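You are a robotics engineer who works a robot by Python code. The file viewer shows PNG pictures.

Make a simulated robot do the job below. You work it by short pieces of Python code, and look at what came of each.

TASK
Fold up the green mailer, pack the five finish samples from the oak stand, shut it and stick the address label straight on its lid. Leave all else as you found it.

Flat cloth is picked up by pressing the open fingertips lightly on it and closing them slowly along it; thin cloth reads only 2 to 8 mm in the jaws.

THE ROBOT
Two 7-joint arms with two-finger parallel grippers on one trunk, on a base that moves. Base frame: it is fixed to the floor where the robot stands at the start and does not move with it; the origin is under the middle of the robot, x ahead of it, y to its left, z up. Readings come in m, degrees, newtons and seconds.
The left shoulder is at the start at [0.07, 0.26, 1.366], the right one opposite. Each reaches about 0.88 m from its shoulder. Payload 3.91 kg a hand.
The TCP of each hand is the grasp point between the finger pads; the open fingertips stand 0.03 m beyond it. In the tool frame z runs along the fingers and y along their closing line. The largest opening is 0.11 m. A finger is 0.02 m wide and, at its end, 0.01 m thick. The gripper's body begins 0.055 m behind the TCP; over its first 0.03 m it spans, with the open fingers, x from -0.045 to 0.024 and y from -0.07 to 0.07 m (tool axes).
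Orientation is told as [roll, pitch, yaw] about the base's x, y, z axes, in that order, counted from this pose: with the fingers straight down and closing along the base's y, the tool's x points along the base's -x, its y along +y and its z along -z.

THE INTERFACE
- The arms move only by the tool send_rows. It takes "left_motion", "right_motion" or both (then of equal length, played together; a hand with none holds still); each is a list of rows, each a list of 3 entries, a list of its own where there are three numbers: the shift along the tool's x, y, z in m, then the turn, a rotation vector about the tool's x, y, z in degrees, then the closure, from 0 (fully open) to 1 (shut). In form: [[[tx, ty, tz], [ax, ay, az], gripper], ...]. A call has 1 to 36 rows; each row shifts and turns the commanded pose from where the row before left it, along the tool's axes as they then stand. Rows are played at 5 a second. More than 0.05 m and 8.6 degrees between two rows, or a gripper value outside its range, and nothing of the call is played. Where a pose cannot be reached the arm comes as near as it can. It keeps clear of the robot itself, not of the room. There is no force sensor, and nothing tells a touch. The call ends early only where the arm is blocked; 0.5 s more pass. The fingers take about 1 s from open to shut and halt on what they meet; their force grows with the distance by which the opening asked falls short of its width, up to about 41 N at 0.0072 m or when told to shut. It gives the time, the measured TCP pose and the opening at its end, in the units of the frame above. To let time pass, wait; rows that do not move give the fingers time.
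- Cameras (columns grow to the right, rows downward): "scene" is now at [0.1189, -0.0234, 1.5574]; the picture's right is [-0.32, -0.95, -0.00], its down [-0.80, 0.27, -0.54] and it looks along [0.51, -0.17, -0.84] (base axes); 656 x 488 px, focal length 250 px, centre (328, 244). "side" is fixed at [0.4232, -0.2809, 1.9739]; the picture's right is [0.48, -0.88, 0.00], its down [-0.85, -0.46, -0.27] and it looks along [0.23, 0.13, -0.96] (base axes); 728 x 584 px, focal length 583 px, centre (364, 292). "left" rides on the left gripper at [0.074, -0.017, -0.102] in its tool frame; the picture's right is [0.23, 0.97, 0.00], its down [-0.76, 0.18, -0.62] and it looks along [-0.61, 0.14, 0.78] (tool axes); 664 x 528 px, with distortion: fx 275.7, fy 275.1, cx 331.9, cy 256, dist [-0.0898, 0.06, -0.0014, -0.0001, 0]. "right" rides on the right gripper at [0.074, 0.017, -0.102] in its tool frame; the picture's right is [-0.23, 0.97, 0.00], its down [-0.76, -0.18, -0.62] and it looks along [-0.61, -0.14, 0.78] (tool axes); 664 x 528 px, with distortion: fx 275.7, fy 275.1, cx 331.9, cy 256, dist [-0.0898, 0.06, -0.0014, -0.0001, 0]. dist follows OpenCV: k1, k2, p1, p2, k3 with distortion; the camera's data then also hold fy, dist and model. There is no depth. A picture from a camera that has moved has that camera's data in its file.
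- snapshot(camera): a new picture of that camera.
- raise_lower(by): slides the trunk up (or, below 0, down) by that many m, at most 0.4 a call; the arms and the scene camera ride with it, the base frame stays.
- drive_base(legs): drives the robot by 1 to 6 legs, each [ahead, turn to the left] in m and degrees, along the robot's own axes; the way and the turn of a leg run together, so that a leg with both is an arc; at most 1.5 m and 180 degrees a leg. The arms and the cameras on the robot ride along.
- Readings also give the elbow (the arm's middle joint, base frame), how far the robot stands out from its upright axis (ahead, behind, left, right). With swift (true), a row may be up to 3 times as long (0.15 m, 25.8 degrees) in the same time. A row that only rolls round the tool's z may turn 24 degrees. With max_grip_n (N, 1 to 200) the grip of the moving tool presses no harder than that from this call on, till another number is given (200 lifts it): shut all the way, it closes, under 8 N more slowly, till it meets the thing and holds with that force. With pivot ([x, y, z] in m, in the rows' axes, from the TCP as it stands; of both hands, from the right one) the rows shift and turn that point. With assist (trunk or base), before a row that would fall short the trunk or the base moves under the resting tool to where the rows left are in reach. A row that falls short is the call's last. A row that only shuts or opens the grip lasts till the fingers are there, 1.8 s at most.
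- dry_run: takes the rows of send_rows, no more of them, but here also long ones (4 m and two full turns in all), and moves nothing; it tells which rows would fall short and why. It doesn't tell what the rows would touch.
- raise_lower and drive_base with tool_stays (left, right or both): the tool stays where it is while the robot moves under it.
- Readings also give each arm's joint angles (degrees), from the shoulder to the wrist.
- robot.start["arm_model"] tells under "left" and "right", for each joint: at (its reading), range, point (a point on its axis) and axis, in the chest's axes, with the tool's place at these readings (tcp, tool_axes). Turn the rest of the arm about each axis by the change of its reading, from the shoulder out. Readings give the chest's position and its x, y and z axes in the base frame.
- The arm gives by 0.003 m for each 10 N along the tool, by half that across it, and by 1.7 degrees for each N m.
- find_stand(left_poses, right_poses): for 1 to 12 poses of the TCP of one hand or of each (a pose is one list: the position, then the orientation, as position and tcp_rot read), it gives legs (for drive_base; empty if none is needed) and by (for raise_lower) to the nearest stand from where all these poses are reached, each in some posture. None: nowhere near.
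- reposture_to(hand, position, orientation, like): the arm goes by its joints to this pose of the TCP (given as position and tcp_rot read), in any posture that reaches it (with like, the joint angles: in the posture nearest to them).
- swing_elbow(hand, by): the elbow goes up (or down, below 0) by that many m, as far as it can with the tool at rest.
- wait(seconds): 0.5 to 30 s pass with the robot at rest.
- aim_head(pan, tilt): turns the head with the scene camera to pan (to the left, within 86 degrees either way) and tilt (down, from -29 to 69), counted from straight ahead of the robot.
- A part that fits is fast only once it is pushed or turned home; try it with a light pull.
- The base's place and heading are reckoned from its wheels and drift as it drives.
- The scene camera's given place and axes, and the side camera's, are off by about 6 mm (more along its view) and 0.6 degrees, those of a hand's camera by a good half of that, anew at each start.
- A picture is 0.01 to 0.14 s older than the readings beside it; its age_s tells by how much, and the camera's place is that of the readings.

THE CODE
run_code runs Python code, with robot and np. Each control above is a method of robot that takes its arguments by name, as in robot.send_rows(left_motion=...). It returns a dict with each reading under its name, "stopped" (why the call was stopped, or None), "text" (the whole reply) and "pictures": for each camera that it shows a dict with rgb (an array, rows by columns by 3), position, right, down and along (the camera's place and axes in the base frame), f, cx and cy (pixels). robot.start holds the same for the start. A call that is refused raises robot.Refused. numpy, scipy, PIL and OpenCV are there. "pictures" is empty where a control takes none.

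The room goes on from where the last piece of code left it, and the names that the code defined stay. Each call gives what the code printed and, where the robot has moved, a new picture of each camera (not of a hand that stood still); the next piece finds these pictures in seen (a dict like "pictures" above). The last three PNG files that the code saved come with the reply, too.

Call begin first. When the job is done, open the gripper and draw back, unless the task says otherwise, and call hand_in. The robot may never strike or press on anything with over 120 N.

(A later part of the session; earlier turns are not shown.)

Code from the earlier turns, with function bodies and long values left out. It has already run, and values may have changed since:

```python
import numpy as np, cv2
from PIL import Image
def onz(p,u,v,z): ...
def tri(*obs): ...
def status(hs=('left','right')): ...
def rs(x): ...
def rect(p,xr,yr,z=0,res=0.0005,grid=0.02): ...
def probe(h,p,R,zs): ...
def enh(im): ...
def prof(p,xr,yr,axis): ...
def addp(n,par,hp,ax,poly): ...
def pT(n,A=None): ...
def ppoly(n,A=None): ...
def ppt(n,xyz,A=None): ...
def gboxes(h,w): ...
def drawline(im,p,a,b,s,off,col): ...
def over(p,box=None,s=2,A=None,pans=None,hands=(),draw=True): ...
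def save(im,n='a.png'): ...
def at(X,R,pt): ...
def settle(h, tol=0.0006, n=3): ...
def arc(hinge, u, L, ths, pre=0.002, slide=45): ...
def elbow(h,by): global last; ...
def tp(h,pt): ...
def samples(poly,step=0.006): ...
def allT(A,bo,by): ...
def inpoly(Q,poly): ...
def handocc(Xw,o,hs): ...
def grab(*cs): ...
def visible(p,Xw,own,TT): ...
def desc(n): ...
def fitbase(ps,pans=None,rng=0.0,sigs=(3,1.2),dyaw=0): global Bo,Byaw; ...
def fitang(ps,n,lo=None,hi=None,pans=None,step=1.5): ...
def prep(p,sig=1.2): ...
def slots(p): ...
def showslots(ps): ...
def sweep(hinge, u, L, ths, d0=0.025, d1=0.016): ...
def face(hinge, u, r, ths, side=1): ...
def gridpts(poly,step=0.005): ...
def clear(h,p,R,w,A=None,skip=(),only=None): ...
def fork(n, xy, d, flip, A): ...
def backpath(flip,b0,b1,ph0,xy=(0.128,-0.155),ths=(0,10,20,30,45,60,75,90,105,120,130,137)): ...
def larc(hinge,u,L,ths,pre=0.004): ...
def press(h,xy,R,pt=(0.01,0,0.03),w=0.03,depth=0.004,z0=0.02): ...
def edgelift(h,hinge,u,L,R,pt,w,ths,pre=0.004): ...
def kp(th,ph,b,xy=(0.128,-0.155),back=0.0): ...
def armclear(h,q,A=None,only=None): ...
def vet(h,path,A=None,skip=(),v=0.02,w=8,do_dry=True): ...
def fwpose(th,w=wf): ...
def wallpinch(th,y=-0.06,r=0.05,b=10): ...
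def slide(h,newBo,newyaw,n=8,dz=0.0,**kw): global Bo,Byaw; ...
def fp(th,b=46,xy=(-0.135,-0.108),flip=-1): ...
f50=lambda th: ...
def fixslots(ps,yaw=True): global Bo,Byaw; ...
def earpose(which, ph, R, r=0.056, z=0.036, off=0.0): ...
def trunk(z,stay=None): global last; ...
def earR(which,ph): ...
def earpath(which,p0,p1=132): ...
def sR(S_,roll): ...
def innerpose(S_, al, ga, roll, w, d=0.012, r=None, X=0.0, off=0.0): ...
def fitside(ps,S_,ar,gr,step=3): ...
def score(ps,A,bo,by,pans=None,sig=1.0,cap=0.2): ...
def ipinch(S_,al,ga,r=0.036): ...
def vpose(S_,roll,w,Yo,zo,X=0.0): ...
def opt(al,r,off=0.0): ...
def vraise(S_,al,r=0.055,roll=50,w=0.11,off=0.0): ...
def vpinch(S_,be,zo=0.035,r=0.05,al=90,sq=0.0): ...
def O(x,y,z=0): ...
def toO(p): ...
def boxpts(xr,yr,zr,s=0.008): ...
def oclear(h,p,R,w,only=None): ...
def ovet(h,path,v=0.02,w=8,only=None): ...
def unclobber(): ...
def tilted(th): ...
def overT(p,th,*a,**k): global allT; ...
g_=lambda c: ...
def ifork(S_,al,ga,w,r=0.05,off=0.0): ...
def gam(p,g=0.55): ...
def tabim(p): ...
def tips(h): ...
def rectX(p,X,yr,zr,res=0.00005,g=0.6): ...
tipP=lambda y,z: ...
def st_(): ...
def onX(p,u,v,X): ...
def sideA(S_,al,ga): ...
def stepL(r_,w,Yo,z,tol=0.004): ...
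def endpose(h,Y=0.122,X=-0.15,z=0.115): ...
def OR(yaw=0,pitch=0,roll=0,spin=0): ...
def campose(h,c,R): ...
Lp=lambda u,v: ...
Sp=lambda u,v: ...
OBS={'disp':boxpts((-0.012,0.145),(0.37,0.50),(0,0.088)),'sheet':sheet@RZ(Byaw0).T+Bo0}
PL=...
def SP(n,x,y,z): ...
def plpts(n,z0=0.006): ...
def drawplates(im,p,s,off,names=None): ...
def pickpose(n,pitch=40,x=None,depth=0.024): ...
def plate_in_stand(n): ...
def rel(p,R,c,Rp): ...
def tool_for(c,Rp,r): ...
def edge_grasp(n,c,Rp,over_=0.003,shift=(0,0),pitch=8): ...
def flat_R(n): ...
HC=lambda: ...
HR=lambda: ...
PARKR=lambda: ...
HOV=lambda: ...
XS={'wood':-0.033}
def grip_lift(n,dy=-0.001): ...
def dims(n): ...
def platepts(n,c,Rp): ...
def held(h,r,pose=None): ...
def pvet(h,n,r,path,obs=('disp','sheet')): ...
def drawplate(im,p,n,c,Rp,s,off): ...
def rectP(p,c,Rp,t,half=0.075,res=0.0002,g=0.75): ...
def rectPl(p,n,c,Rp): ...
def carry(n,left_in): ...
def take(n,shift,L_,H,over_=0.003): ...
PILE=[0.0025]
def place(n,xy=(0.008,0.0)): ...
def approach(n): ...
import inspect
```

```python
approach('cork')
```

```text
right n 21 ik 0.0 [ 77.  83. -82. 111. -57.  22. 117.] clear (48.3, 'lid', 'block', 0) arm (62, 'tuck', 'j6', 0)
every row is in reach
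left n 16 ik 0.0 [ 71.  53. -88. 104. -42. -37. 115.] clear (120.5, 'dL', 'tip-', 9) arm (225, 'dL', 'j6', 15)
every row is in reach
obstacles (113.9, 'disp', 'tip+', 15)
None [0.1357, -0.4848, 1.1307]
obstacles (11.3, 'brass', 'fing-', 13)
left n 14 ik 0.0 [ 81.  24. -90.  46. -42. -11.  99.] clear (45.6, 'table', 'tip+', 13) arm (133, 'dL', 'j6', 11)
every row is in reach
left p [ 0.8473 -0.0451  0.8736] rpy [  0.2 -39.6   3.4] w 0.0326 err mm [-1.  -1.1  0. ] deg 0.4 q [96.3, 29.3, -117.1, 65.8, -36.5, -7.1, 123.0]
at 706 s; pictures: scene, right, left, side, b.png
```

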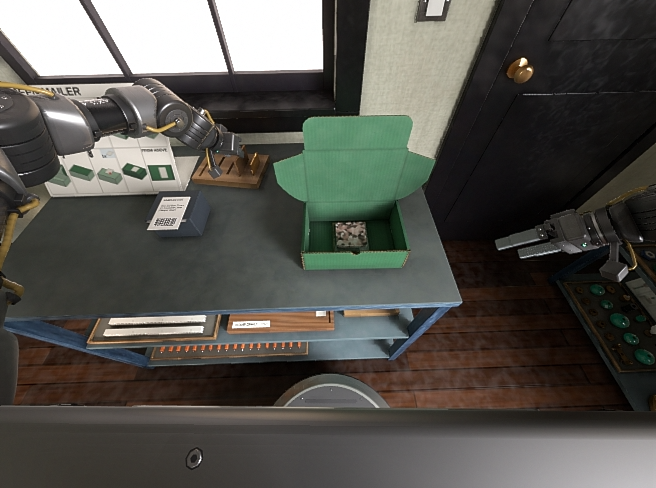

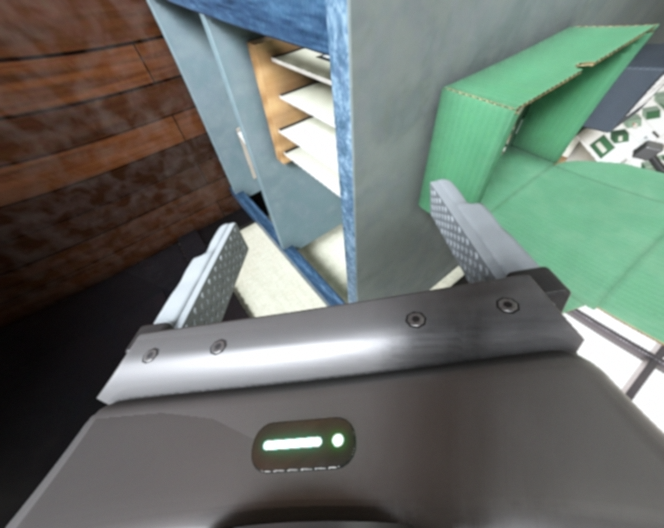

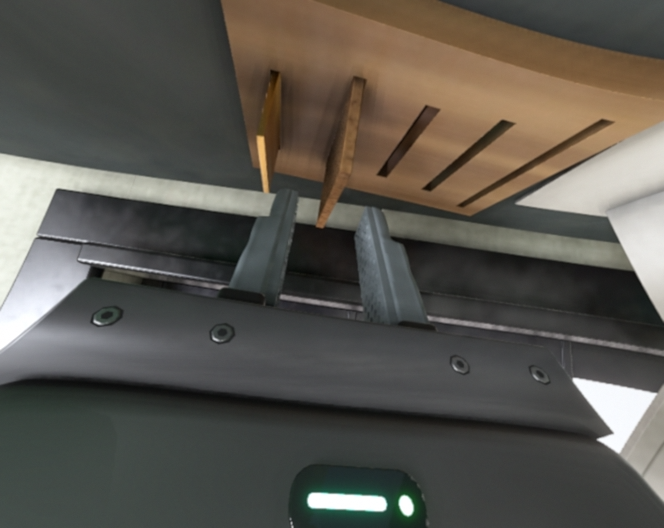

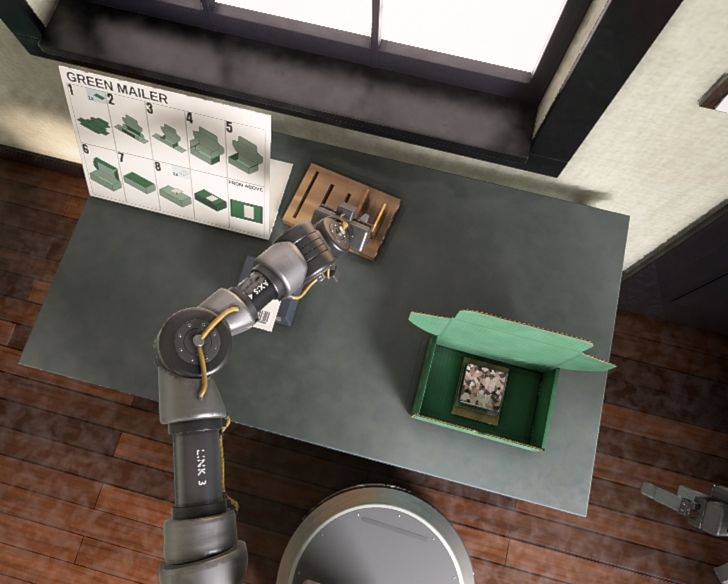

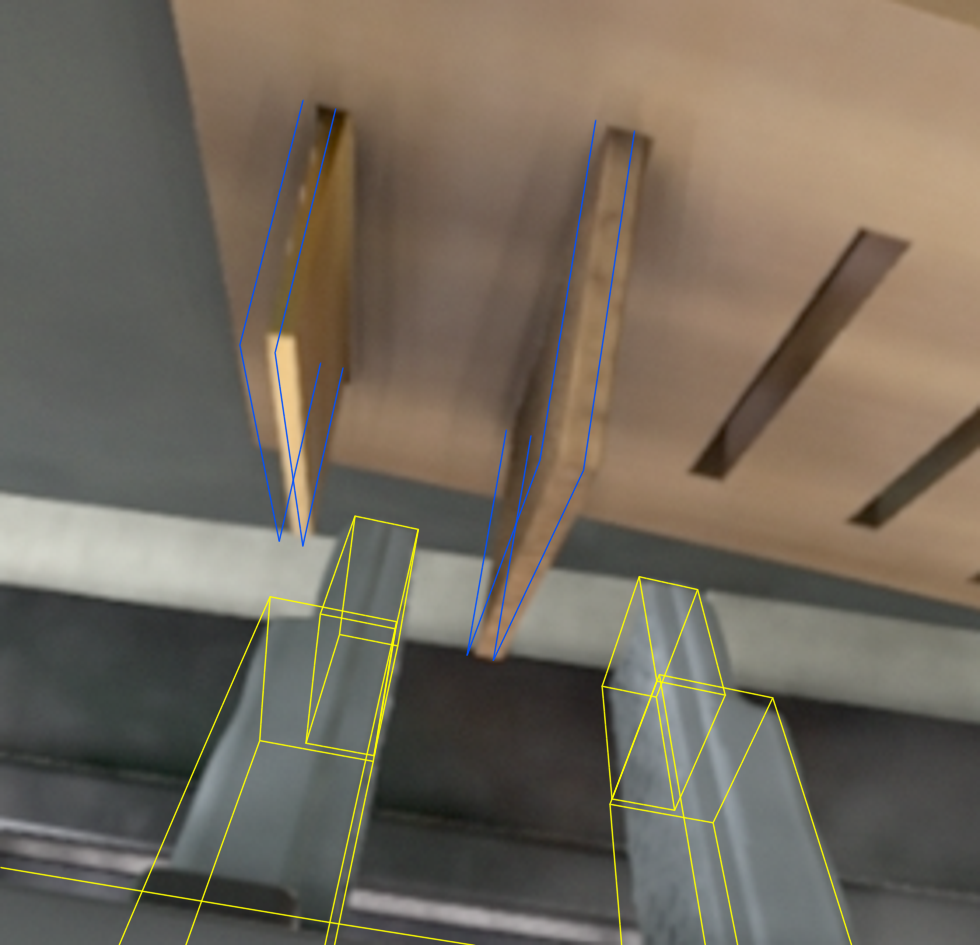

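```python
grip_lift('cork',dy=0.0005); del OBS['cork']; carry('cork',['brass']); print(PL['cork'])
```

```text
left p [ 0.8781 -0.0415  0.8376] rpy [  0.2 -39.6   3.3] w 0.0051 err mm [-2.3  0.   2.3] deg 0.4 q [90.0, 22.5, -118.2, 49.7, -32.0, -0.5, 119.1]
left p [ 0.8798 -0.0423  0.8818] rpy [  0.4 -39.7   3.3] w 0.0051 err mm [-0.6 -0.8  1.5] deg 0.4 q [94.3, 23.8, -116.4, 52.6, -36.6, -0.5, 119.1]
plate clearance 42.3 0 13
obstacles (54.3, 'brass', 'tip-', 0)
left n 13 ik 0.0 [101.  53. -91. 111. -69. -22. 137.] clear (105.3, 'table', 'tip+', 0) arm (148, 'dL', 'j6', 0)
every row is in reach
None [0.1345, -0.4831, 1.334]
plate clearance 80.2 18 23
left n 23 ik 0.0 [ 36.  22. -79. 116.   6. -61. 104.] clear (110.5, 'dL', 'tip+', 14) arm (193, 'oL', 'j6', 22)
every row is in reach
left p [ 0.5959 -0.4271  0.9771] rpy [-52.5 -26.8  42.3] w 0.0051 err mm [-4.8 -0.8  1.2] deg 0.5 q [62.7, 20.9, -112.0, 117.1, 15.5, -62.4, 129.4]
right n 17 ik 0.0 [ 65.  44. -85. 103. -40.  13.  52.] clear (55.1, 'lid', 'fing-', 16) arm (109, 'tuck', 'j6', 16)
every row is in reach
right p [ 0.6311 -0.5057  1.0023] rpy [  0.2 -53.5 102. ] w 0.1075 err mm [-1.   1.  -0.7] deg 0.5 q [69.4, 44.5, -92.8, 103.9, -33.1, 14.0, 54.3]
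{'c': (0.2907, 0.2948), 'L': 0.091, 'top': 0.076, 't': 0.0054, 'z0': 0.006}
at 726 s; pictures: scene, right, left, side, a.png
```

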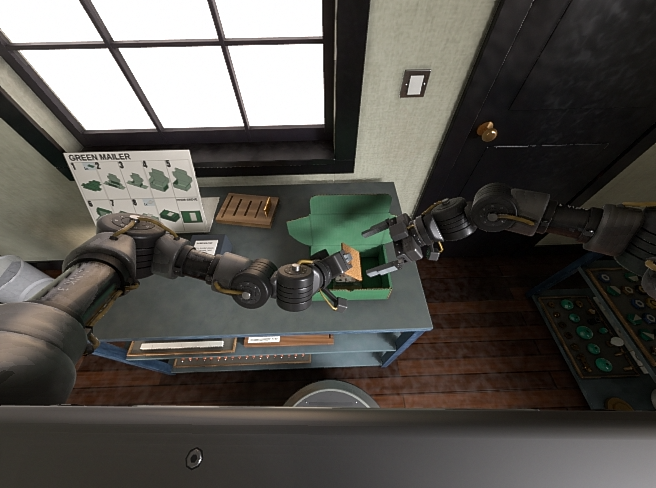

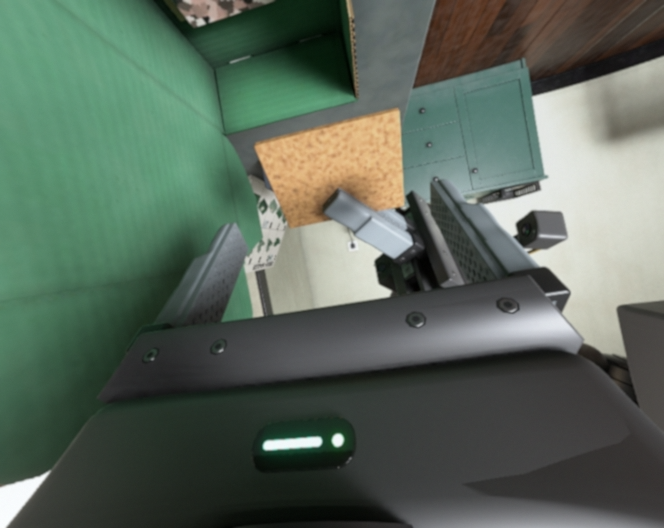

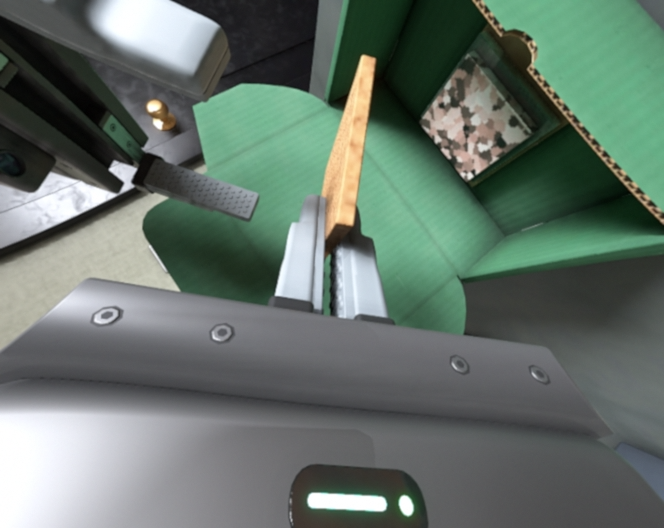

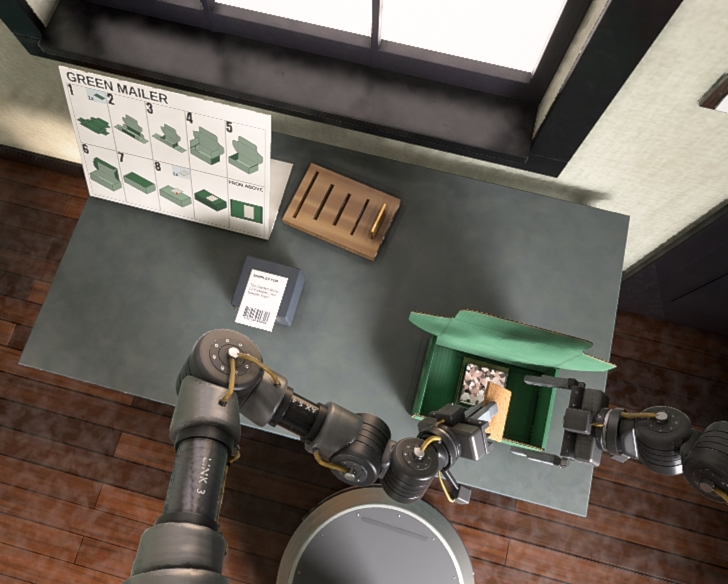

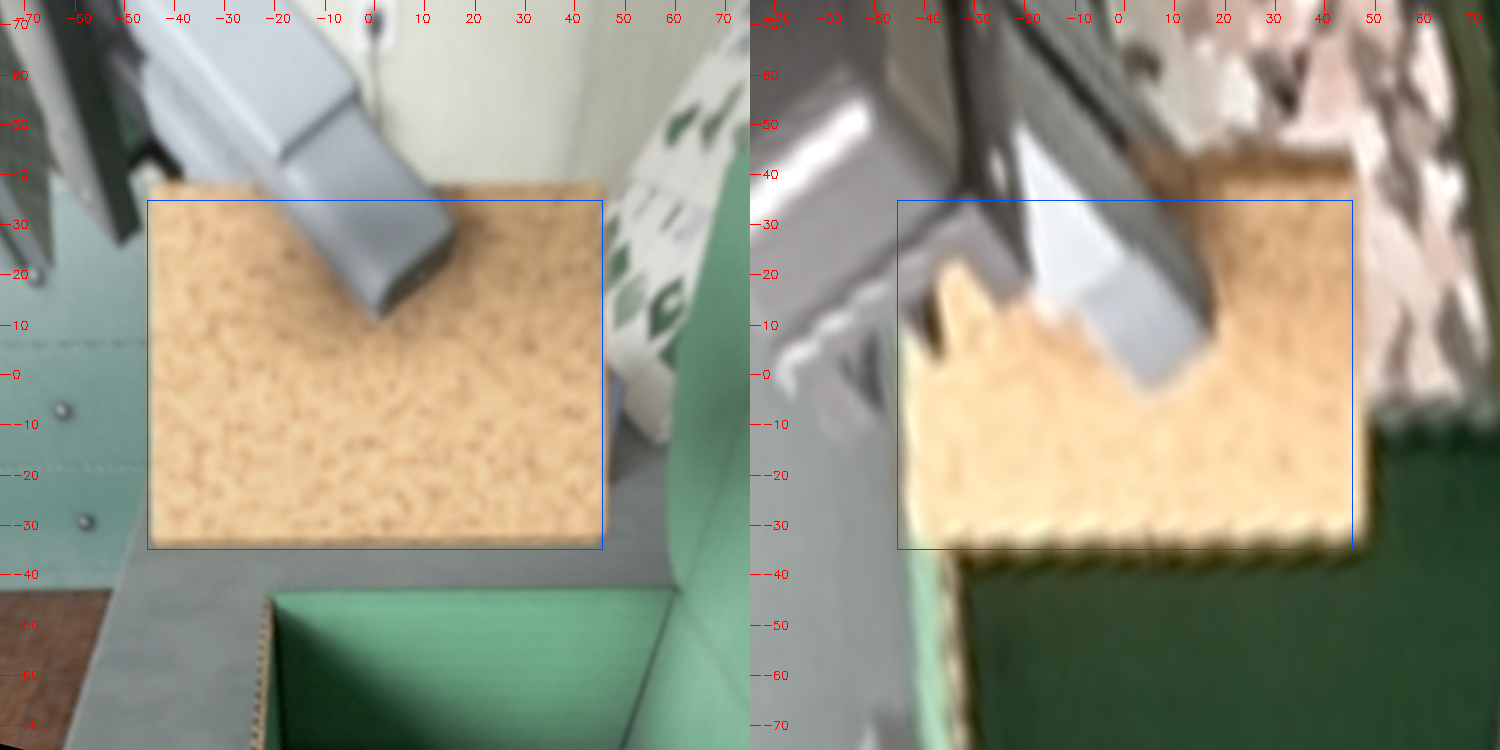

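```python
take('cork',(0.0007,0.002),0.090,0.072); place('cork'); print(PILE)
approach('brass')
```

```text
tip in plate frame [-0.0024  0.0048  0.0001]
right p [ 0.6161 -0.4648  0.9726] rpy [  0.3 -53.5 101.4] w 0.0891 err mm [-1.3 -0.3  1.9] deg 0.3 q [65.5, 38.7, -92.8, 101.9, -31.0, 8.6, 54.0]
left n 10 ik 0.0 [  77.   41. -101.  135.  -43.  -42.  137.] clear (107.2, 'F', 'tip+', 0) arm (204, 'oL', 'j6', 0)
every row is in reach
left p [ 0.5287 -0.2927  1.0233] rpy [-20.2 -34.7  -7.9] w 0.0323 err mm [-1.6  0.9  3. ] deg 0.3 q [93.4, 36.8, -124.0, 136.0, -25.4, -42.1, 137.5]
plate clearance 37.4 18 19
right n 19 ik 0.0 [ 65.   5. -96.  66. -68. -26. 146.] clear (32.8, 'lid', 'block', 18) arm (19, 'tuck', 'j5', 18)
every row is in reach
cmd 0.033 plate bottom 0.0347
cmd 0.03 plate bottom 0.031
cmd 0.027 plate bottom 0.0292
cmd 0.024 plate bottom 0.0255
cmd 0.021 plate bottom 0.025
right p [ 0.6607 -0.4397  0.9367] rpy [ 0.2 -8.  12.3] w 0.1086 err mm [-1.3 -0.3  3.4] deg 0.3 q [79.6, 7.4, -100.0, 85.8, -75.8, -17.1, 166.2]
[0.0025, 0.009, 0.0172, 0.025, 0.030400000000000003]
right n 21 ik 0.0 [ 78.  83. -83. 111. -57.  22. 117.] clear (49.4, 'tuck', 'block', 0) arm (64, 'tuck', 'j6', 0)
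every row is in reach
left n 16 ik 0.0 [ 71.  53. -88. 104. -42. -37. 115.] clear (120.5, 'dL', 'tip-', 9) arm (225, 'dL', 'j6', 15)
every row is in reach
obstacles (113.9, 'disp', 'tip+', 15)
None [0.1352, -0.4836, 1.1324]
obstacles (12.6, 'block', 'tip+', 14)
left n 15 ik 0.0 [ 79.  21. -89.  48. -42. -16. 101.] clear (32.1, 'table', 'tip+', 14) arm (88, 'dL', 'j6', 11)
every row is in reach
left p [ 0.8483 -0.09    0.8619] rpy [  0.2 -39.7   3. ] w 0.0323 err mm [-2.6 -1.8  1.8] deg 0.5 q [95.0, 25.8, -117.3, 67.8, -36.4, -10.8, 126.7]
at 752 s; pictures: scene, right, left, side, a.png, b.png
```

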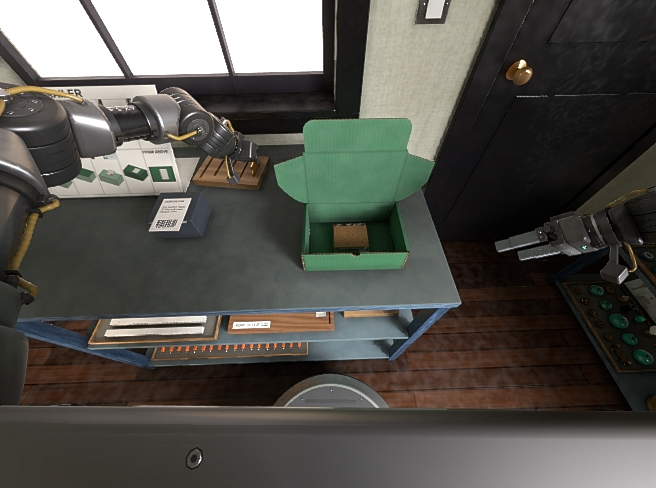

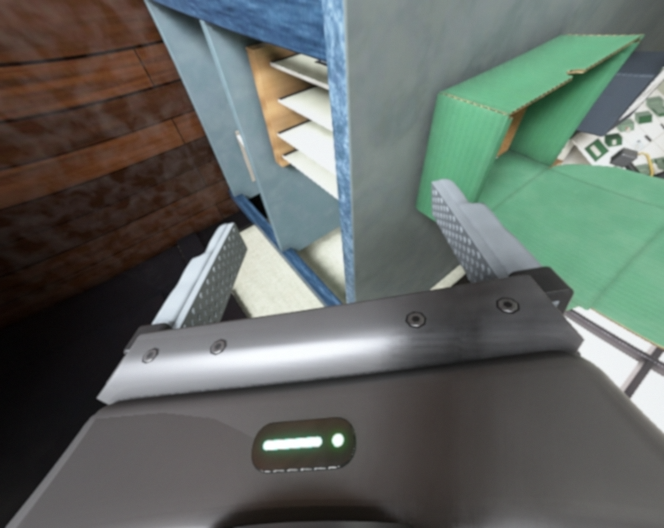

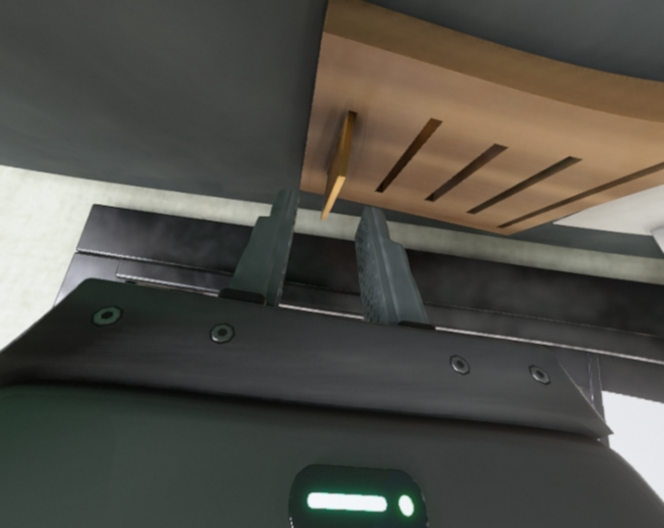

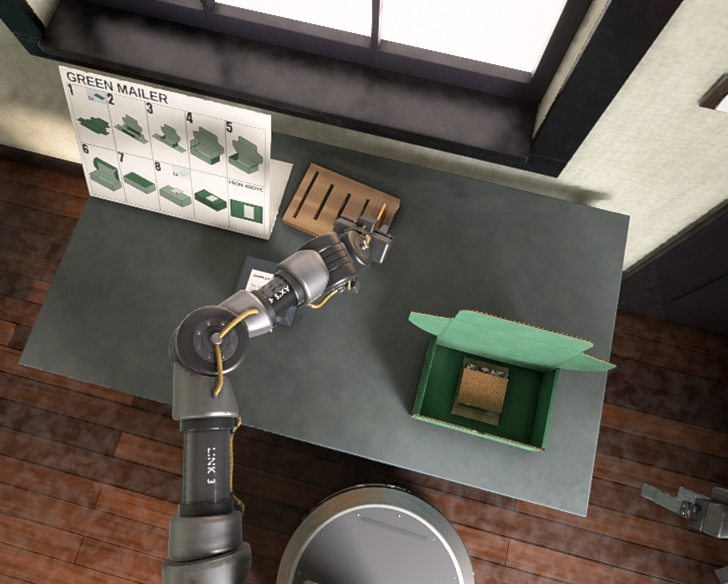

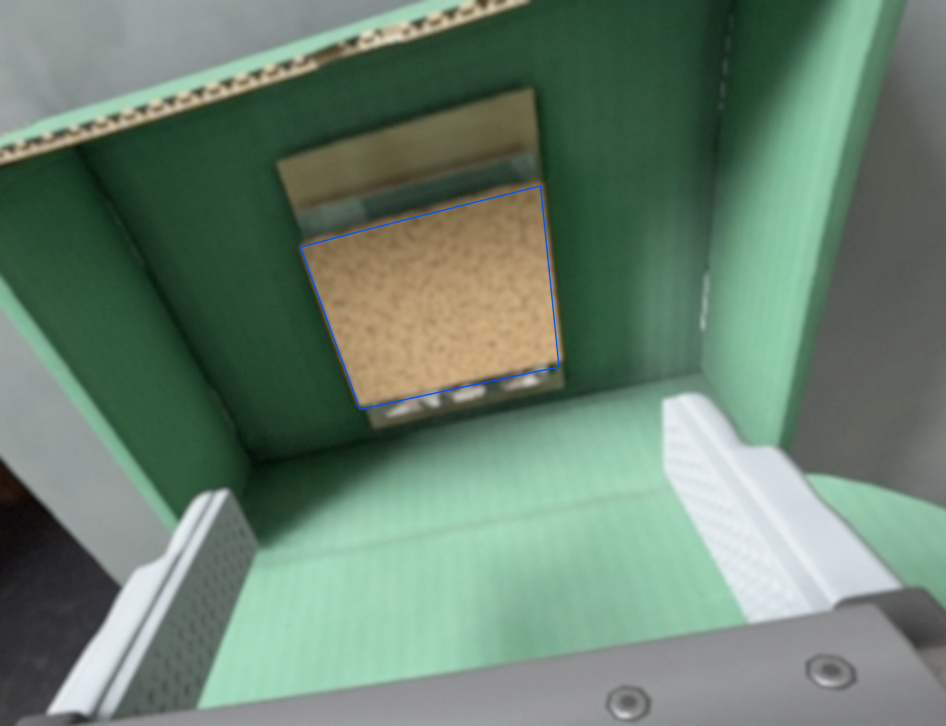

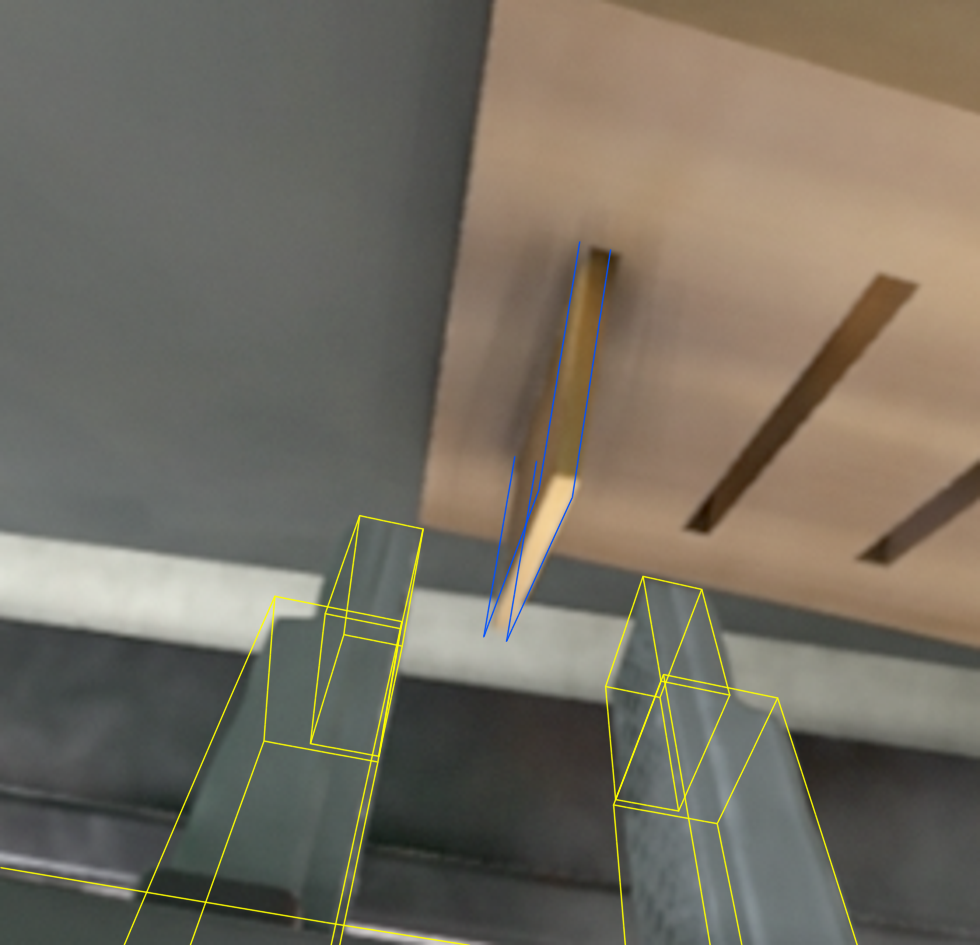

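```python
print(PL['brass'], XS.get('brass'))
grip_lift('brass',dy=0.0005); del OBS['brass']; carry('brass',[]); print(PL['brass'])
```

```text
{'c': (0.284, 0.251), 'L': 0.07, 'top': 0.0625, 't': 0.005, 'z0': 0.006} None
left p [ 0.8819 -0.087   0.824 ] rpy [ -0.2 -39.6   3.2] w 0.0037 err mm [-1.1 -1.2  2.2] deg 0.6 q [90.1, 19.0, -121.3, 52.4, -30.7, -3.3, 125.0]
left p [ 0.8816 -0.088   0.8682] rpy [ -0.4 -39.6   3.4] w 0.0037 err mm [-1.4 -2.2  1.4] deg 0.6 q [94.5, 20.5, -119.1, 55.9, -35.4, -3.2, 125.2]
plate clearance 79.8 8 13
obstacles (98.3, 'disp', 'tip+', 8)
left n 13 ik 0.0 [102.  53. -92. 112. -68. -22. 138.] clear (97.1, 'table', 'tip+', 0) arm (107, 'dL', 'j6', 0)
every row is in reach
None [0.1357, -0.483, 1.3317]
plate clearance 90.4 22 23
left n 23 ik 0.0 [ 36.  21. -79. 115.   7. -61. 104.] clear (107.0, 'F', 'body', 22) arm (188, 'oL', 'j6', 22)
every row is in reach
left p [ 0.5985 -0.4339  0.9782] rpy [-52.1 -26.6  42.3] w 0.0037 err mm [-4.4 -3.2  7.1] deg 0.6 q [63.4, 19.8, -111.6, 116.7, 12.9, -63.0, 132.2]
right n 17 ik 0.0 [ 65.  45. -84. 104. -40.  13.  53.] clear (55.1, 'lid', 'fing-', 16) arm (109, 'tuck', 'j6', 16)
every row is in reach
right p [ 0.6289 -0.5065  1.0039] rpy [  0.  -53.2 102. ] w 0.1086 err mm [-3.3  0.7  0.4] deg 0.2 q [69.8, 44.8, -92.7, 104.7, -33.4, 13.5, 54.8]
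{'c': (0.284, 0.251), 'L': 0.07, 'top': 0.0625, 't': 0.004, 'z0': 0.006}
at 771 s; pictures: scene, right, left, side, a.png
```

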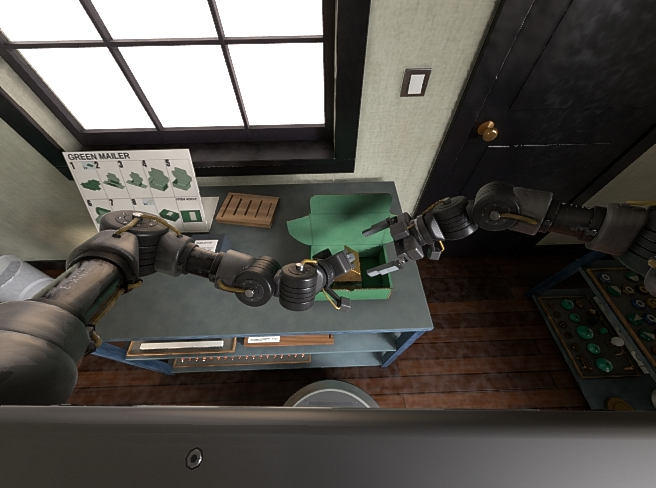

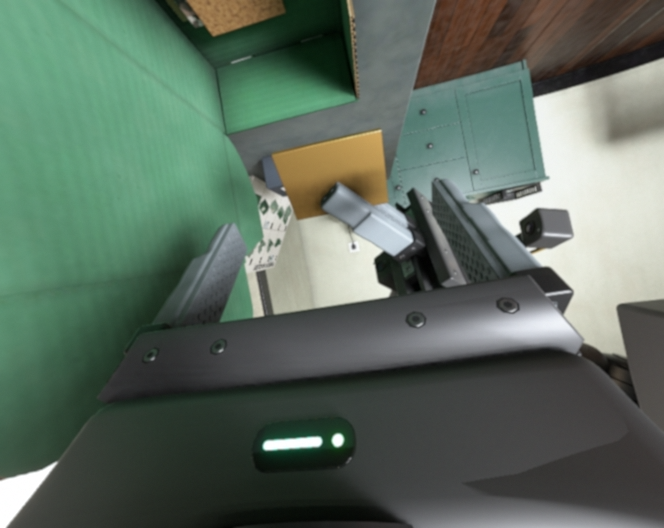

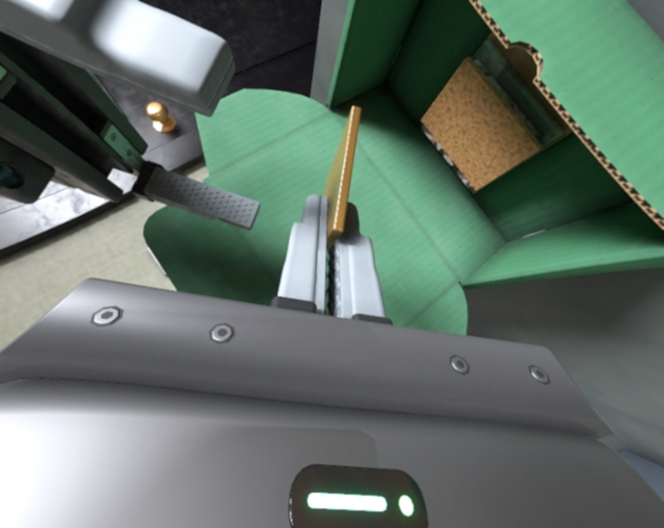

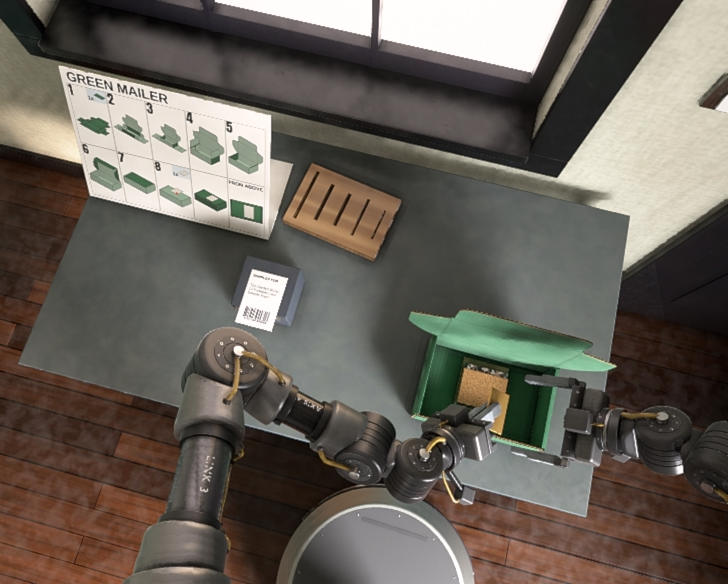

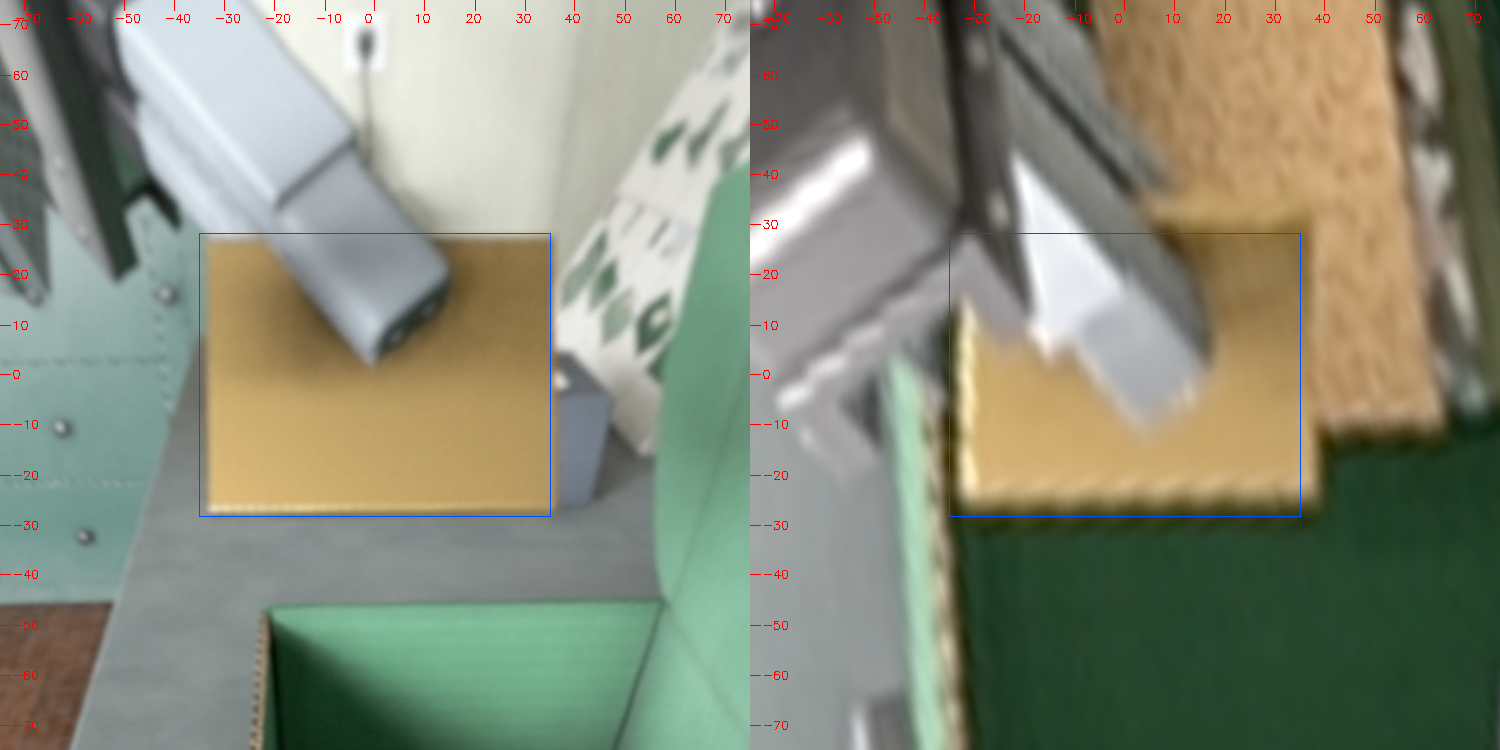

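```python
take('brass',(0.001,-0.0015),0.069,0.0545); place('brass'); print(PILE)
```

```text
tip in plate frame [-0.0006  0.0034 -0.002 ]
right p [ 0.6198 -0.4687  0.9751] rpy [  1.  -52.8 100.8] w 0.0694 err mm [-0.5  0.6 -0.4] deg 0.2 q [66.5, 39.1, -92.8, 102.0, -32.0, 9.1, 54.9]
left n 10 ik 0.0 [  77.   41. -100.  135.  -44.  -42.  137.] clear (102.7, 'F', 'tip+', 0) arm (199, 'oL', 'j6', 0)
every row is in reach
left p [ 0.5264 -0.295   1.0267] rpy [-20.3 -34.4  -8. ] w 0.0317 err mm [-3.9 -1.4  6.4] deg 0.7 q [92.3, 36.7, -124.1, 135.5, -24.7, -42.3, 136.5]
plate clearance 46.1 18 19
right n 19 ik 0.0 [ 64.   5. -94.  66. -68. -27. 145.] clear (33.5, 'lid', 'block', 18) arm (21, 'tuck', 'j5', 18)
every row is in reach
cmd 0.0384 plate bottom 0.0377
cmd 0.0354 plate bottom 0.0345
cmd 0.0324 plate bottom 0.0342
cmd 0.0294 plate bottom 0.034
right p [ 0.6602 -0.4407  0.9424] rpy [-0.3 -7.8 12.1] w 0.11 err mm [-1.1 -1.2  0.5] deg 0.4 q [80.8, 7.1, -101.6, 86.4, -75.3, -16.1, 167.4]
[0.0025, 0.009, 0.0172, 0.025, 0.030400000000000003, 0.0344]
at 787 s; pictures: scene, right, left, side, a.png
```

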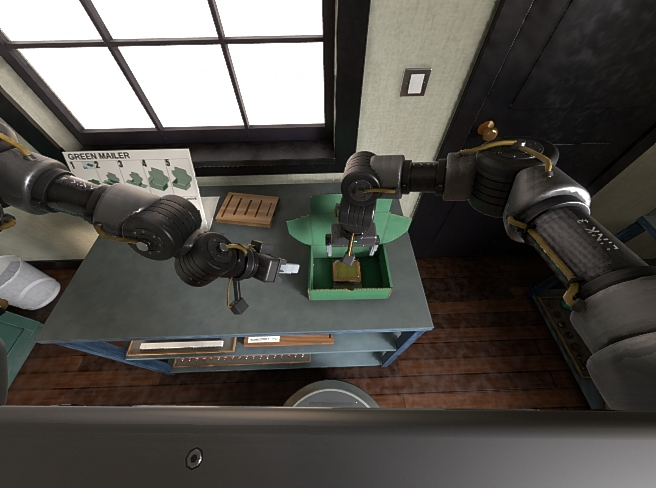

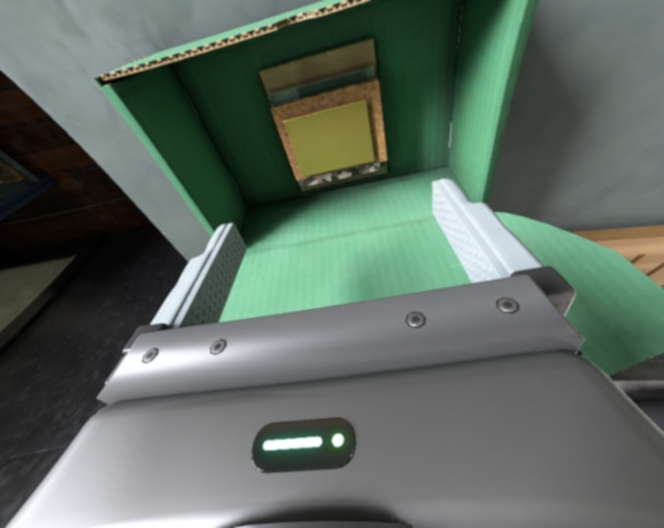

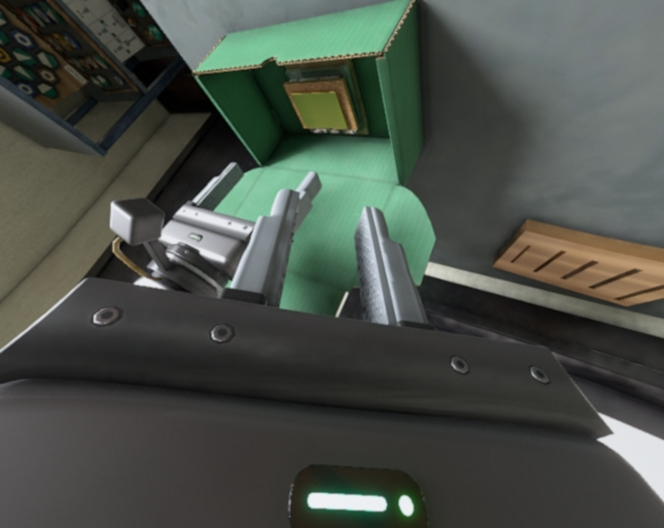

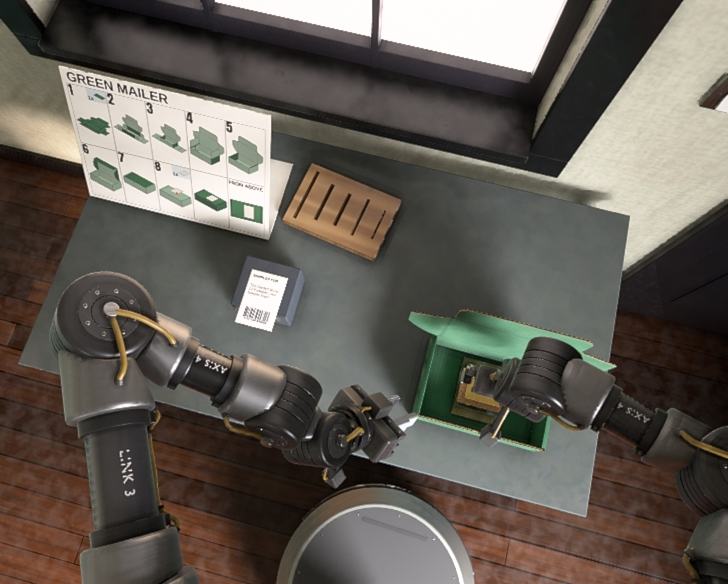

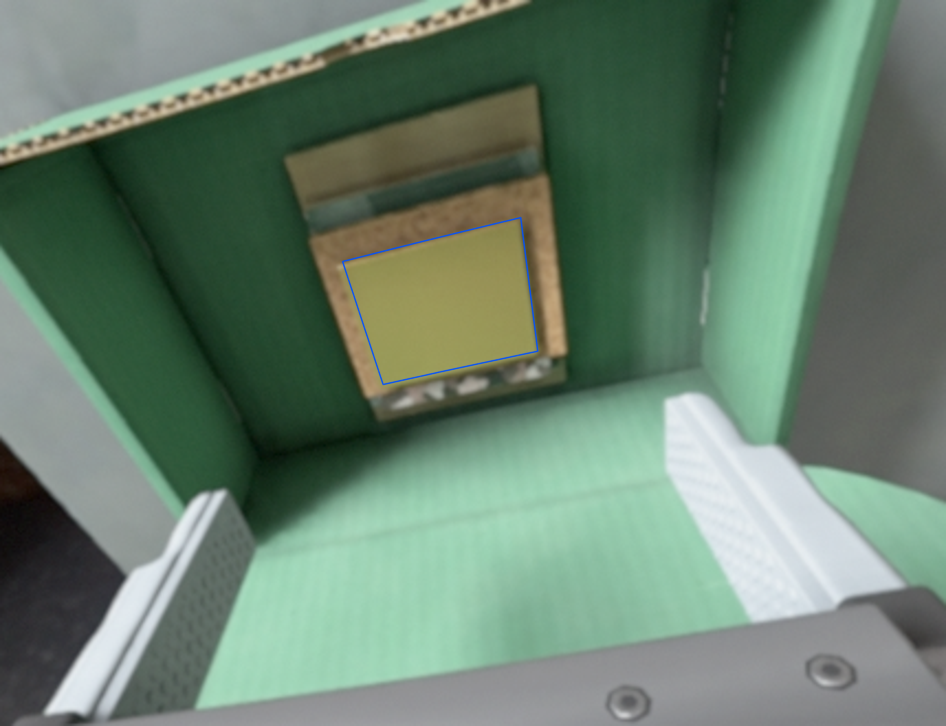

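```python
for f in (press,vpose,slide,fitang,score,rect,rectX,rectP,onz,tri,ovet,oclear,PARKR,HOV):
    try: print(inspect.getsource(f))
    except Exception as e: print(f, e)
p=seen['side']; save(np.array(Image.fromarray(p['rgb']).crop((50,60,290,245)).resize((1200,925),Image.LANCZOS)),'a.png')
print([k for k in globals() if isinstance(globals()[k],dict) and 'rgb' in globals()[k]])
```

```text
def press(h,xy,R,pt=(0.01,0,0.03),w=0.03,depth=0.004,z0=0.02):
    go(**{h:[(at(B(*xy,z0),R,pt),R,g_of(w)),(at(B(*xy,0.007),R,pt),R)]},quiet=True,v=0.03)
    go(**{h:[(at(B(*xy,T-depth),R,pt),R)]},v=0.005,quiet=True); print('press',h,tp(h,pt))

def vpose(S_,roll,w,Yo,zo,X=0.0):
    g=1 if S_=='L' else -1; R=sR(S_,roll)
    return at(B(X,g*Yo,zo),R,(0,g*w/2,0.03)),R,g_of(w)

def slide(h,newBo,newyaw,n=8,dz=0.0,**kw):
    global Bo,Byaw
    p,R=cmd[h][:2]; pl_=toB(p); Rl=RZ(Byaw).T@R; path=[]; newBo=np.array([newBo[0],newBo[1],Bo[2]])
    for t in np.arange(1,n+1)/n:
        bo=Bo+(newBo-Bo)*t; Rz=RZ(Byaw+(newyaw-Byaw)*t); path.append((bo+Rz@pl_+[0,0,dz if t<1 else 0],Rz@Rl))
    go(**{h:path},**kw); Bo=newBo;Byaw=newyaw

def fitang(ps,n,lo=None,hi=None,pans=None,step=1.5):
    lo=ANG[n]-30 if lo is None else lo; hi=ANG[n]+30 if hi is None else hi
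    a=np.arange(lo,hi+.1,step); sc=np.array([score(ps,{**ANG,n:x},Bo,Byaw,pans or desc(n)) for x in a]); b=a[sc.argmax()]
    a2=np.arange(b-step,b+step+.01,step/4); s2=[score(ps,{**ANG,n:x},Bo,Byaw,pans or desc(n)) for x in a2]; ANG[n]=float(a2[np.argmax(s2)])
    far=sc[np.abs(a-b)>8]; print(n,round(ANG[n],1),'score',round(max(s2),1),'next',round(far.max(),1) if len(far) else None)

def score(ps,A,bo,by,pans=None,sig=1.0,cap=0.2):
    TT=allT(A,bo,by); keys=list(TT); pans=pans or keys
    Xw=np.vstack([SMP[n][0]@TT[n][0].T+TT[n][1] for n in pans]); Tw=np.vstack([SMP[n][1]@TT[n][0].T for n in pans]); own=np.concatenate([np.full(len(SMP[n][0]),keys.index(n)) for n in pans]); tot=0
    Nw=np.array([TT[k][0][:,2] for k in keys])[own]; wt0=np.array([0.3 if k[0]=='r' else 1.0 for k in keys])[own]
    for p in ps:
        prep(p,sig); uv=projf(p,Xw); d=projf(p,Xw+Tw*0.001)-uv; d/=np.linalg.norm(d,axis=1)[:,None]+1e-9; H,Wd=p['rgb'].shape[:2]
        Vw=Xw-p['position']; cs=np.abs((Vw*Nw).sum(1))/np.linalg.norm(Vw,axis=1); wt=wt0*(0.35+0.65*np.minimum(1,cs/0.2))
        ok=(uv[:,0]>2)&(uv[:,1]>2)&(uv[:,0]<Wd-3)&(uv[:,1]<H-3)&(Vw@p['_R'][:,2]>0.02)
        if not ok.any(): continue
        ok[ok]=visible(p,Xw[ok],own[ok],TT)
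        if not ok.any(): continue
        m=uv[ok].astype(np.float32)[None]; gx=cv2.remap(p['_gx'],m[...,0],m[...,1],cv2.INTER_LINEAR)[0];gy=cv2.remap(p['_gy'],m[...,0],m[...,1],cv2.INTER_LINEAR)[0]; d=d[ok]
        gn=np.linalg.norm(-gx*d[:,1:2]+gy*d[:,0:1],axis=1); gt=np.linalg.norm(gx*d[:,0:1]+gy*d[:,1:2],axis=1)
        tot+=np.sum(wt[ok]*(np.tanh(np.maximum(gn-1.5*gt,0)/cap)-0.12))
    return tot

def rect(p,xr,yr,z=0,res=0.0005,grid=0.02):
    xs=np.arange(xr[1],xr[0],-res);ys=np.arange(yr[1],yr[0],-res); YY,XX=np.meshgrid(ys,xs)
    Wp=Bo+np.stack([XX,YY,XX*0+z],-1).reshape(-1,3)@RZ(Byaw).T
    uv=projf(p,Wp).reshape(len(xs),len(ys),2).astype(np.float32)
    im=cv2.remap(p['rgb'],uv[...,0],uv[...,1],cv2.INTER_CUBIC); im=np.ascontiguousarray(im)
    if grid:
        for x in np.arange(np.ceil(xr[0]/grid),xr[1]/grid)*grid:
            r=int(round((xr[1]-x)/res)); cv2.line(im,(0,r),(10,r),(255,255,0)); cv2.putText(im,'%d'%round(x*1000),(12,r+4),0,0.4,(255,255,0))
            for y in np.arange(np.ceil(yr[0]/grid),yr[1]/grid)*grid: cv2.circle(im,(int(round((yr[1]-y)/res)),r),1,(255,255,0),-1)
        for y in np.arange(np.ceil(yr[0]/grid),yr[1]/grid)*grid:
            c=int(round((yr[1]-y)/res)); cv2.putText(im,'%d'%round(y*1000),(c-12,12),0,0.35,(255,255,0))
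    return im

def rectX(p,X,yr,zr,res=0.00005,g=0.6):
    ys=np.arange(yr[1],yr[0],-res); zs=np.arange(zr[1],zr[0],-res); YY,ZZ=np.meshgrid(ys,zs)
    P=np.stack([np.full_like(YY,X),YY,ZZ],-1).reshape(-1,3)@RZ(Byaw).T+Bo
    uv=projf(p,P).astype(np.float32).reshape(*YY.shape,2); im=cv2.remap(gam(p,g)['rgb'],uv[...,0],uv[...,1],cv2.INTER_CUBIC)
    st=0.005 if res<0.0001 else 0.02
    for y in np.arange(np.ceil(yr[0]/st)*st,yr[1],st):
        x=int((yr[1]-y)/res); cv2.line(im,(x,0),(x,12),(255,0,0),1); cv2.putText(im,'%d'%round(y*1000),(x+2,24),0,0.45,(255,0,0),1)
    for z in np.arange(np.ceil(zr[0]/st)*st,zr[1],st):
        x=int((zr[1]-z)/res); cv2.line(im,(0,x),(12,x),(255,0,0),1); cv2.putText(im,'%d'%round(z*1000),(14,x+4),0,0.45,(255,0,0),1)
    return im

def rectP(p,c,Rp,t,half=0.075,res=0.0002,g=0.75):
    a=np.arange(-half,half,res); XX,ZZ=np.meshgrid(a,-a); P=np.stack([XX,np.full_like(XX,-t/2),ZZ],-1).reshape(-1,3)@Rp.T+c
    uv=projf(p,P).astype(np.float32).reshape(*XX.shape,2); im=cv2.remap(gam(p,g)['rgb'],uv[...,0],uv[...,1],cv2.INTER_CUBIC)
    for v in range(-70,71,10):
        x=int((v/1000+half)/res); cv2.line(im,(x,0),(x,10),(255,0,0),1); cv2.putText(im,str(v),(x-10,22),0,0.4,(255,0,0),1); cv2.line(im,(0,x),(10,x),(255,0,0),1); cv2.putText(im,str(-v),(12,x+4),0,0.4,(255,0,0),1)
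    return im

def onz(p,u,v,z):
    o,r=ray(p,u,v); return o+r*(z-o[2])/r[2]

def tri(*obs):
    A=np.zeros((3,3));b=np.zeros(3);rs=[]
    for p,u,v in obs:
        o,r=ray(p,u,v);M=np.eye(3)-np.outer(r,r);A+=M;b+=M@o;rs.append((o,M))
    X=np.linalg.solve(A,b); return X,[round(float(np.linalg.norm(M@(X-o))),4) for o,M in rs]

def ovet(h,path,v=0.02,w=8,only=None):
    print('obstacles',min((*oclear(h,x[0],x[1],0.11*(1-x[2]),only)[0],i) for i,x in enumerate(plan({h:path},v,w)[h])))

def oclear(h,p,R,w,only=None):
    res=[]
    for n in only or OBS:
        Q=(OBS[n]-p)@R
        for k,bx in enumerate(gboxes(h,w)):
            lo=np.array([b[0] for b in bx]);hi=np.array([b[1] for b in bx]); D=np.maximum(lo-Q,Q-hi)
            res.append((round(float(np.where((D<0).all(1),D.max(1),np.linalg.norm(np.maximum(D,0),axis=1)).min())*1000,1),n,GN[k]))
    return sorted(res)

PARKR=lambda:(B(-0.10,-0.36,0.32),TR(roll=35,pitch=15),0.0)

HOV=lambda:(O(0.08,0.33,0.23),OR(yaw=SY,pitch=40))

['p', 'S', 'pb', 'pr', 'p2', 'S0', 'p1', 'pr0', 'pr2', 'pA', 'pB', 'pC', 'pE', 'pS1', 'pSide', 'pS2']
at 787 s; pictures: a.png
```

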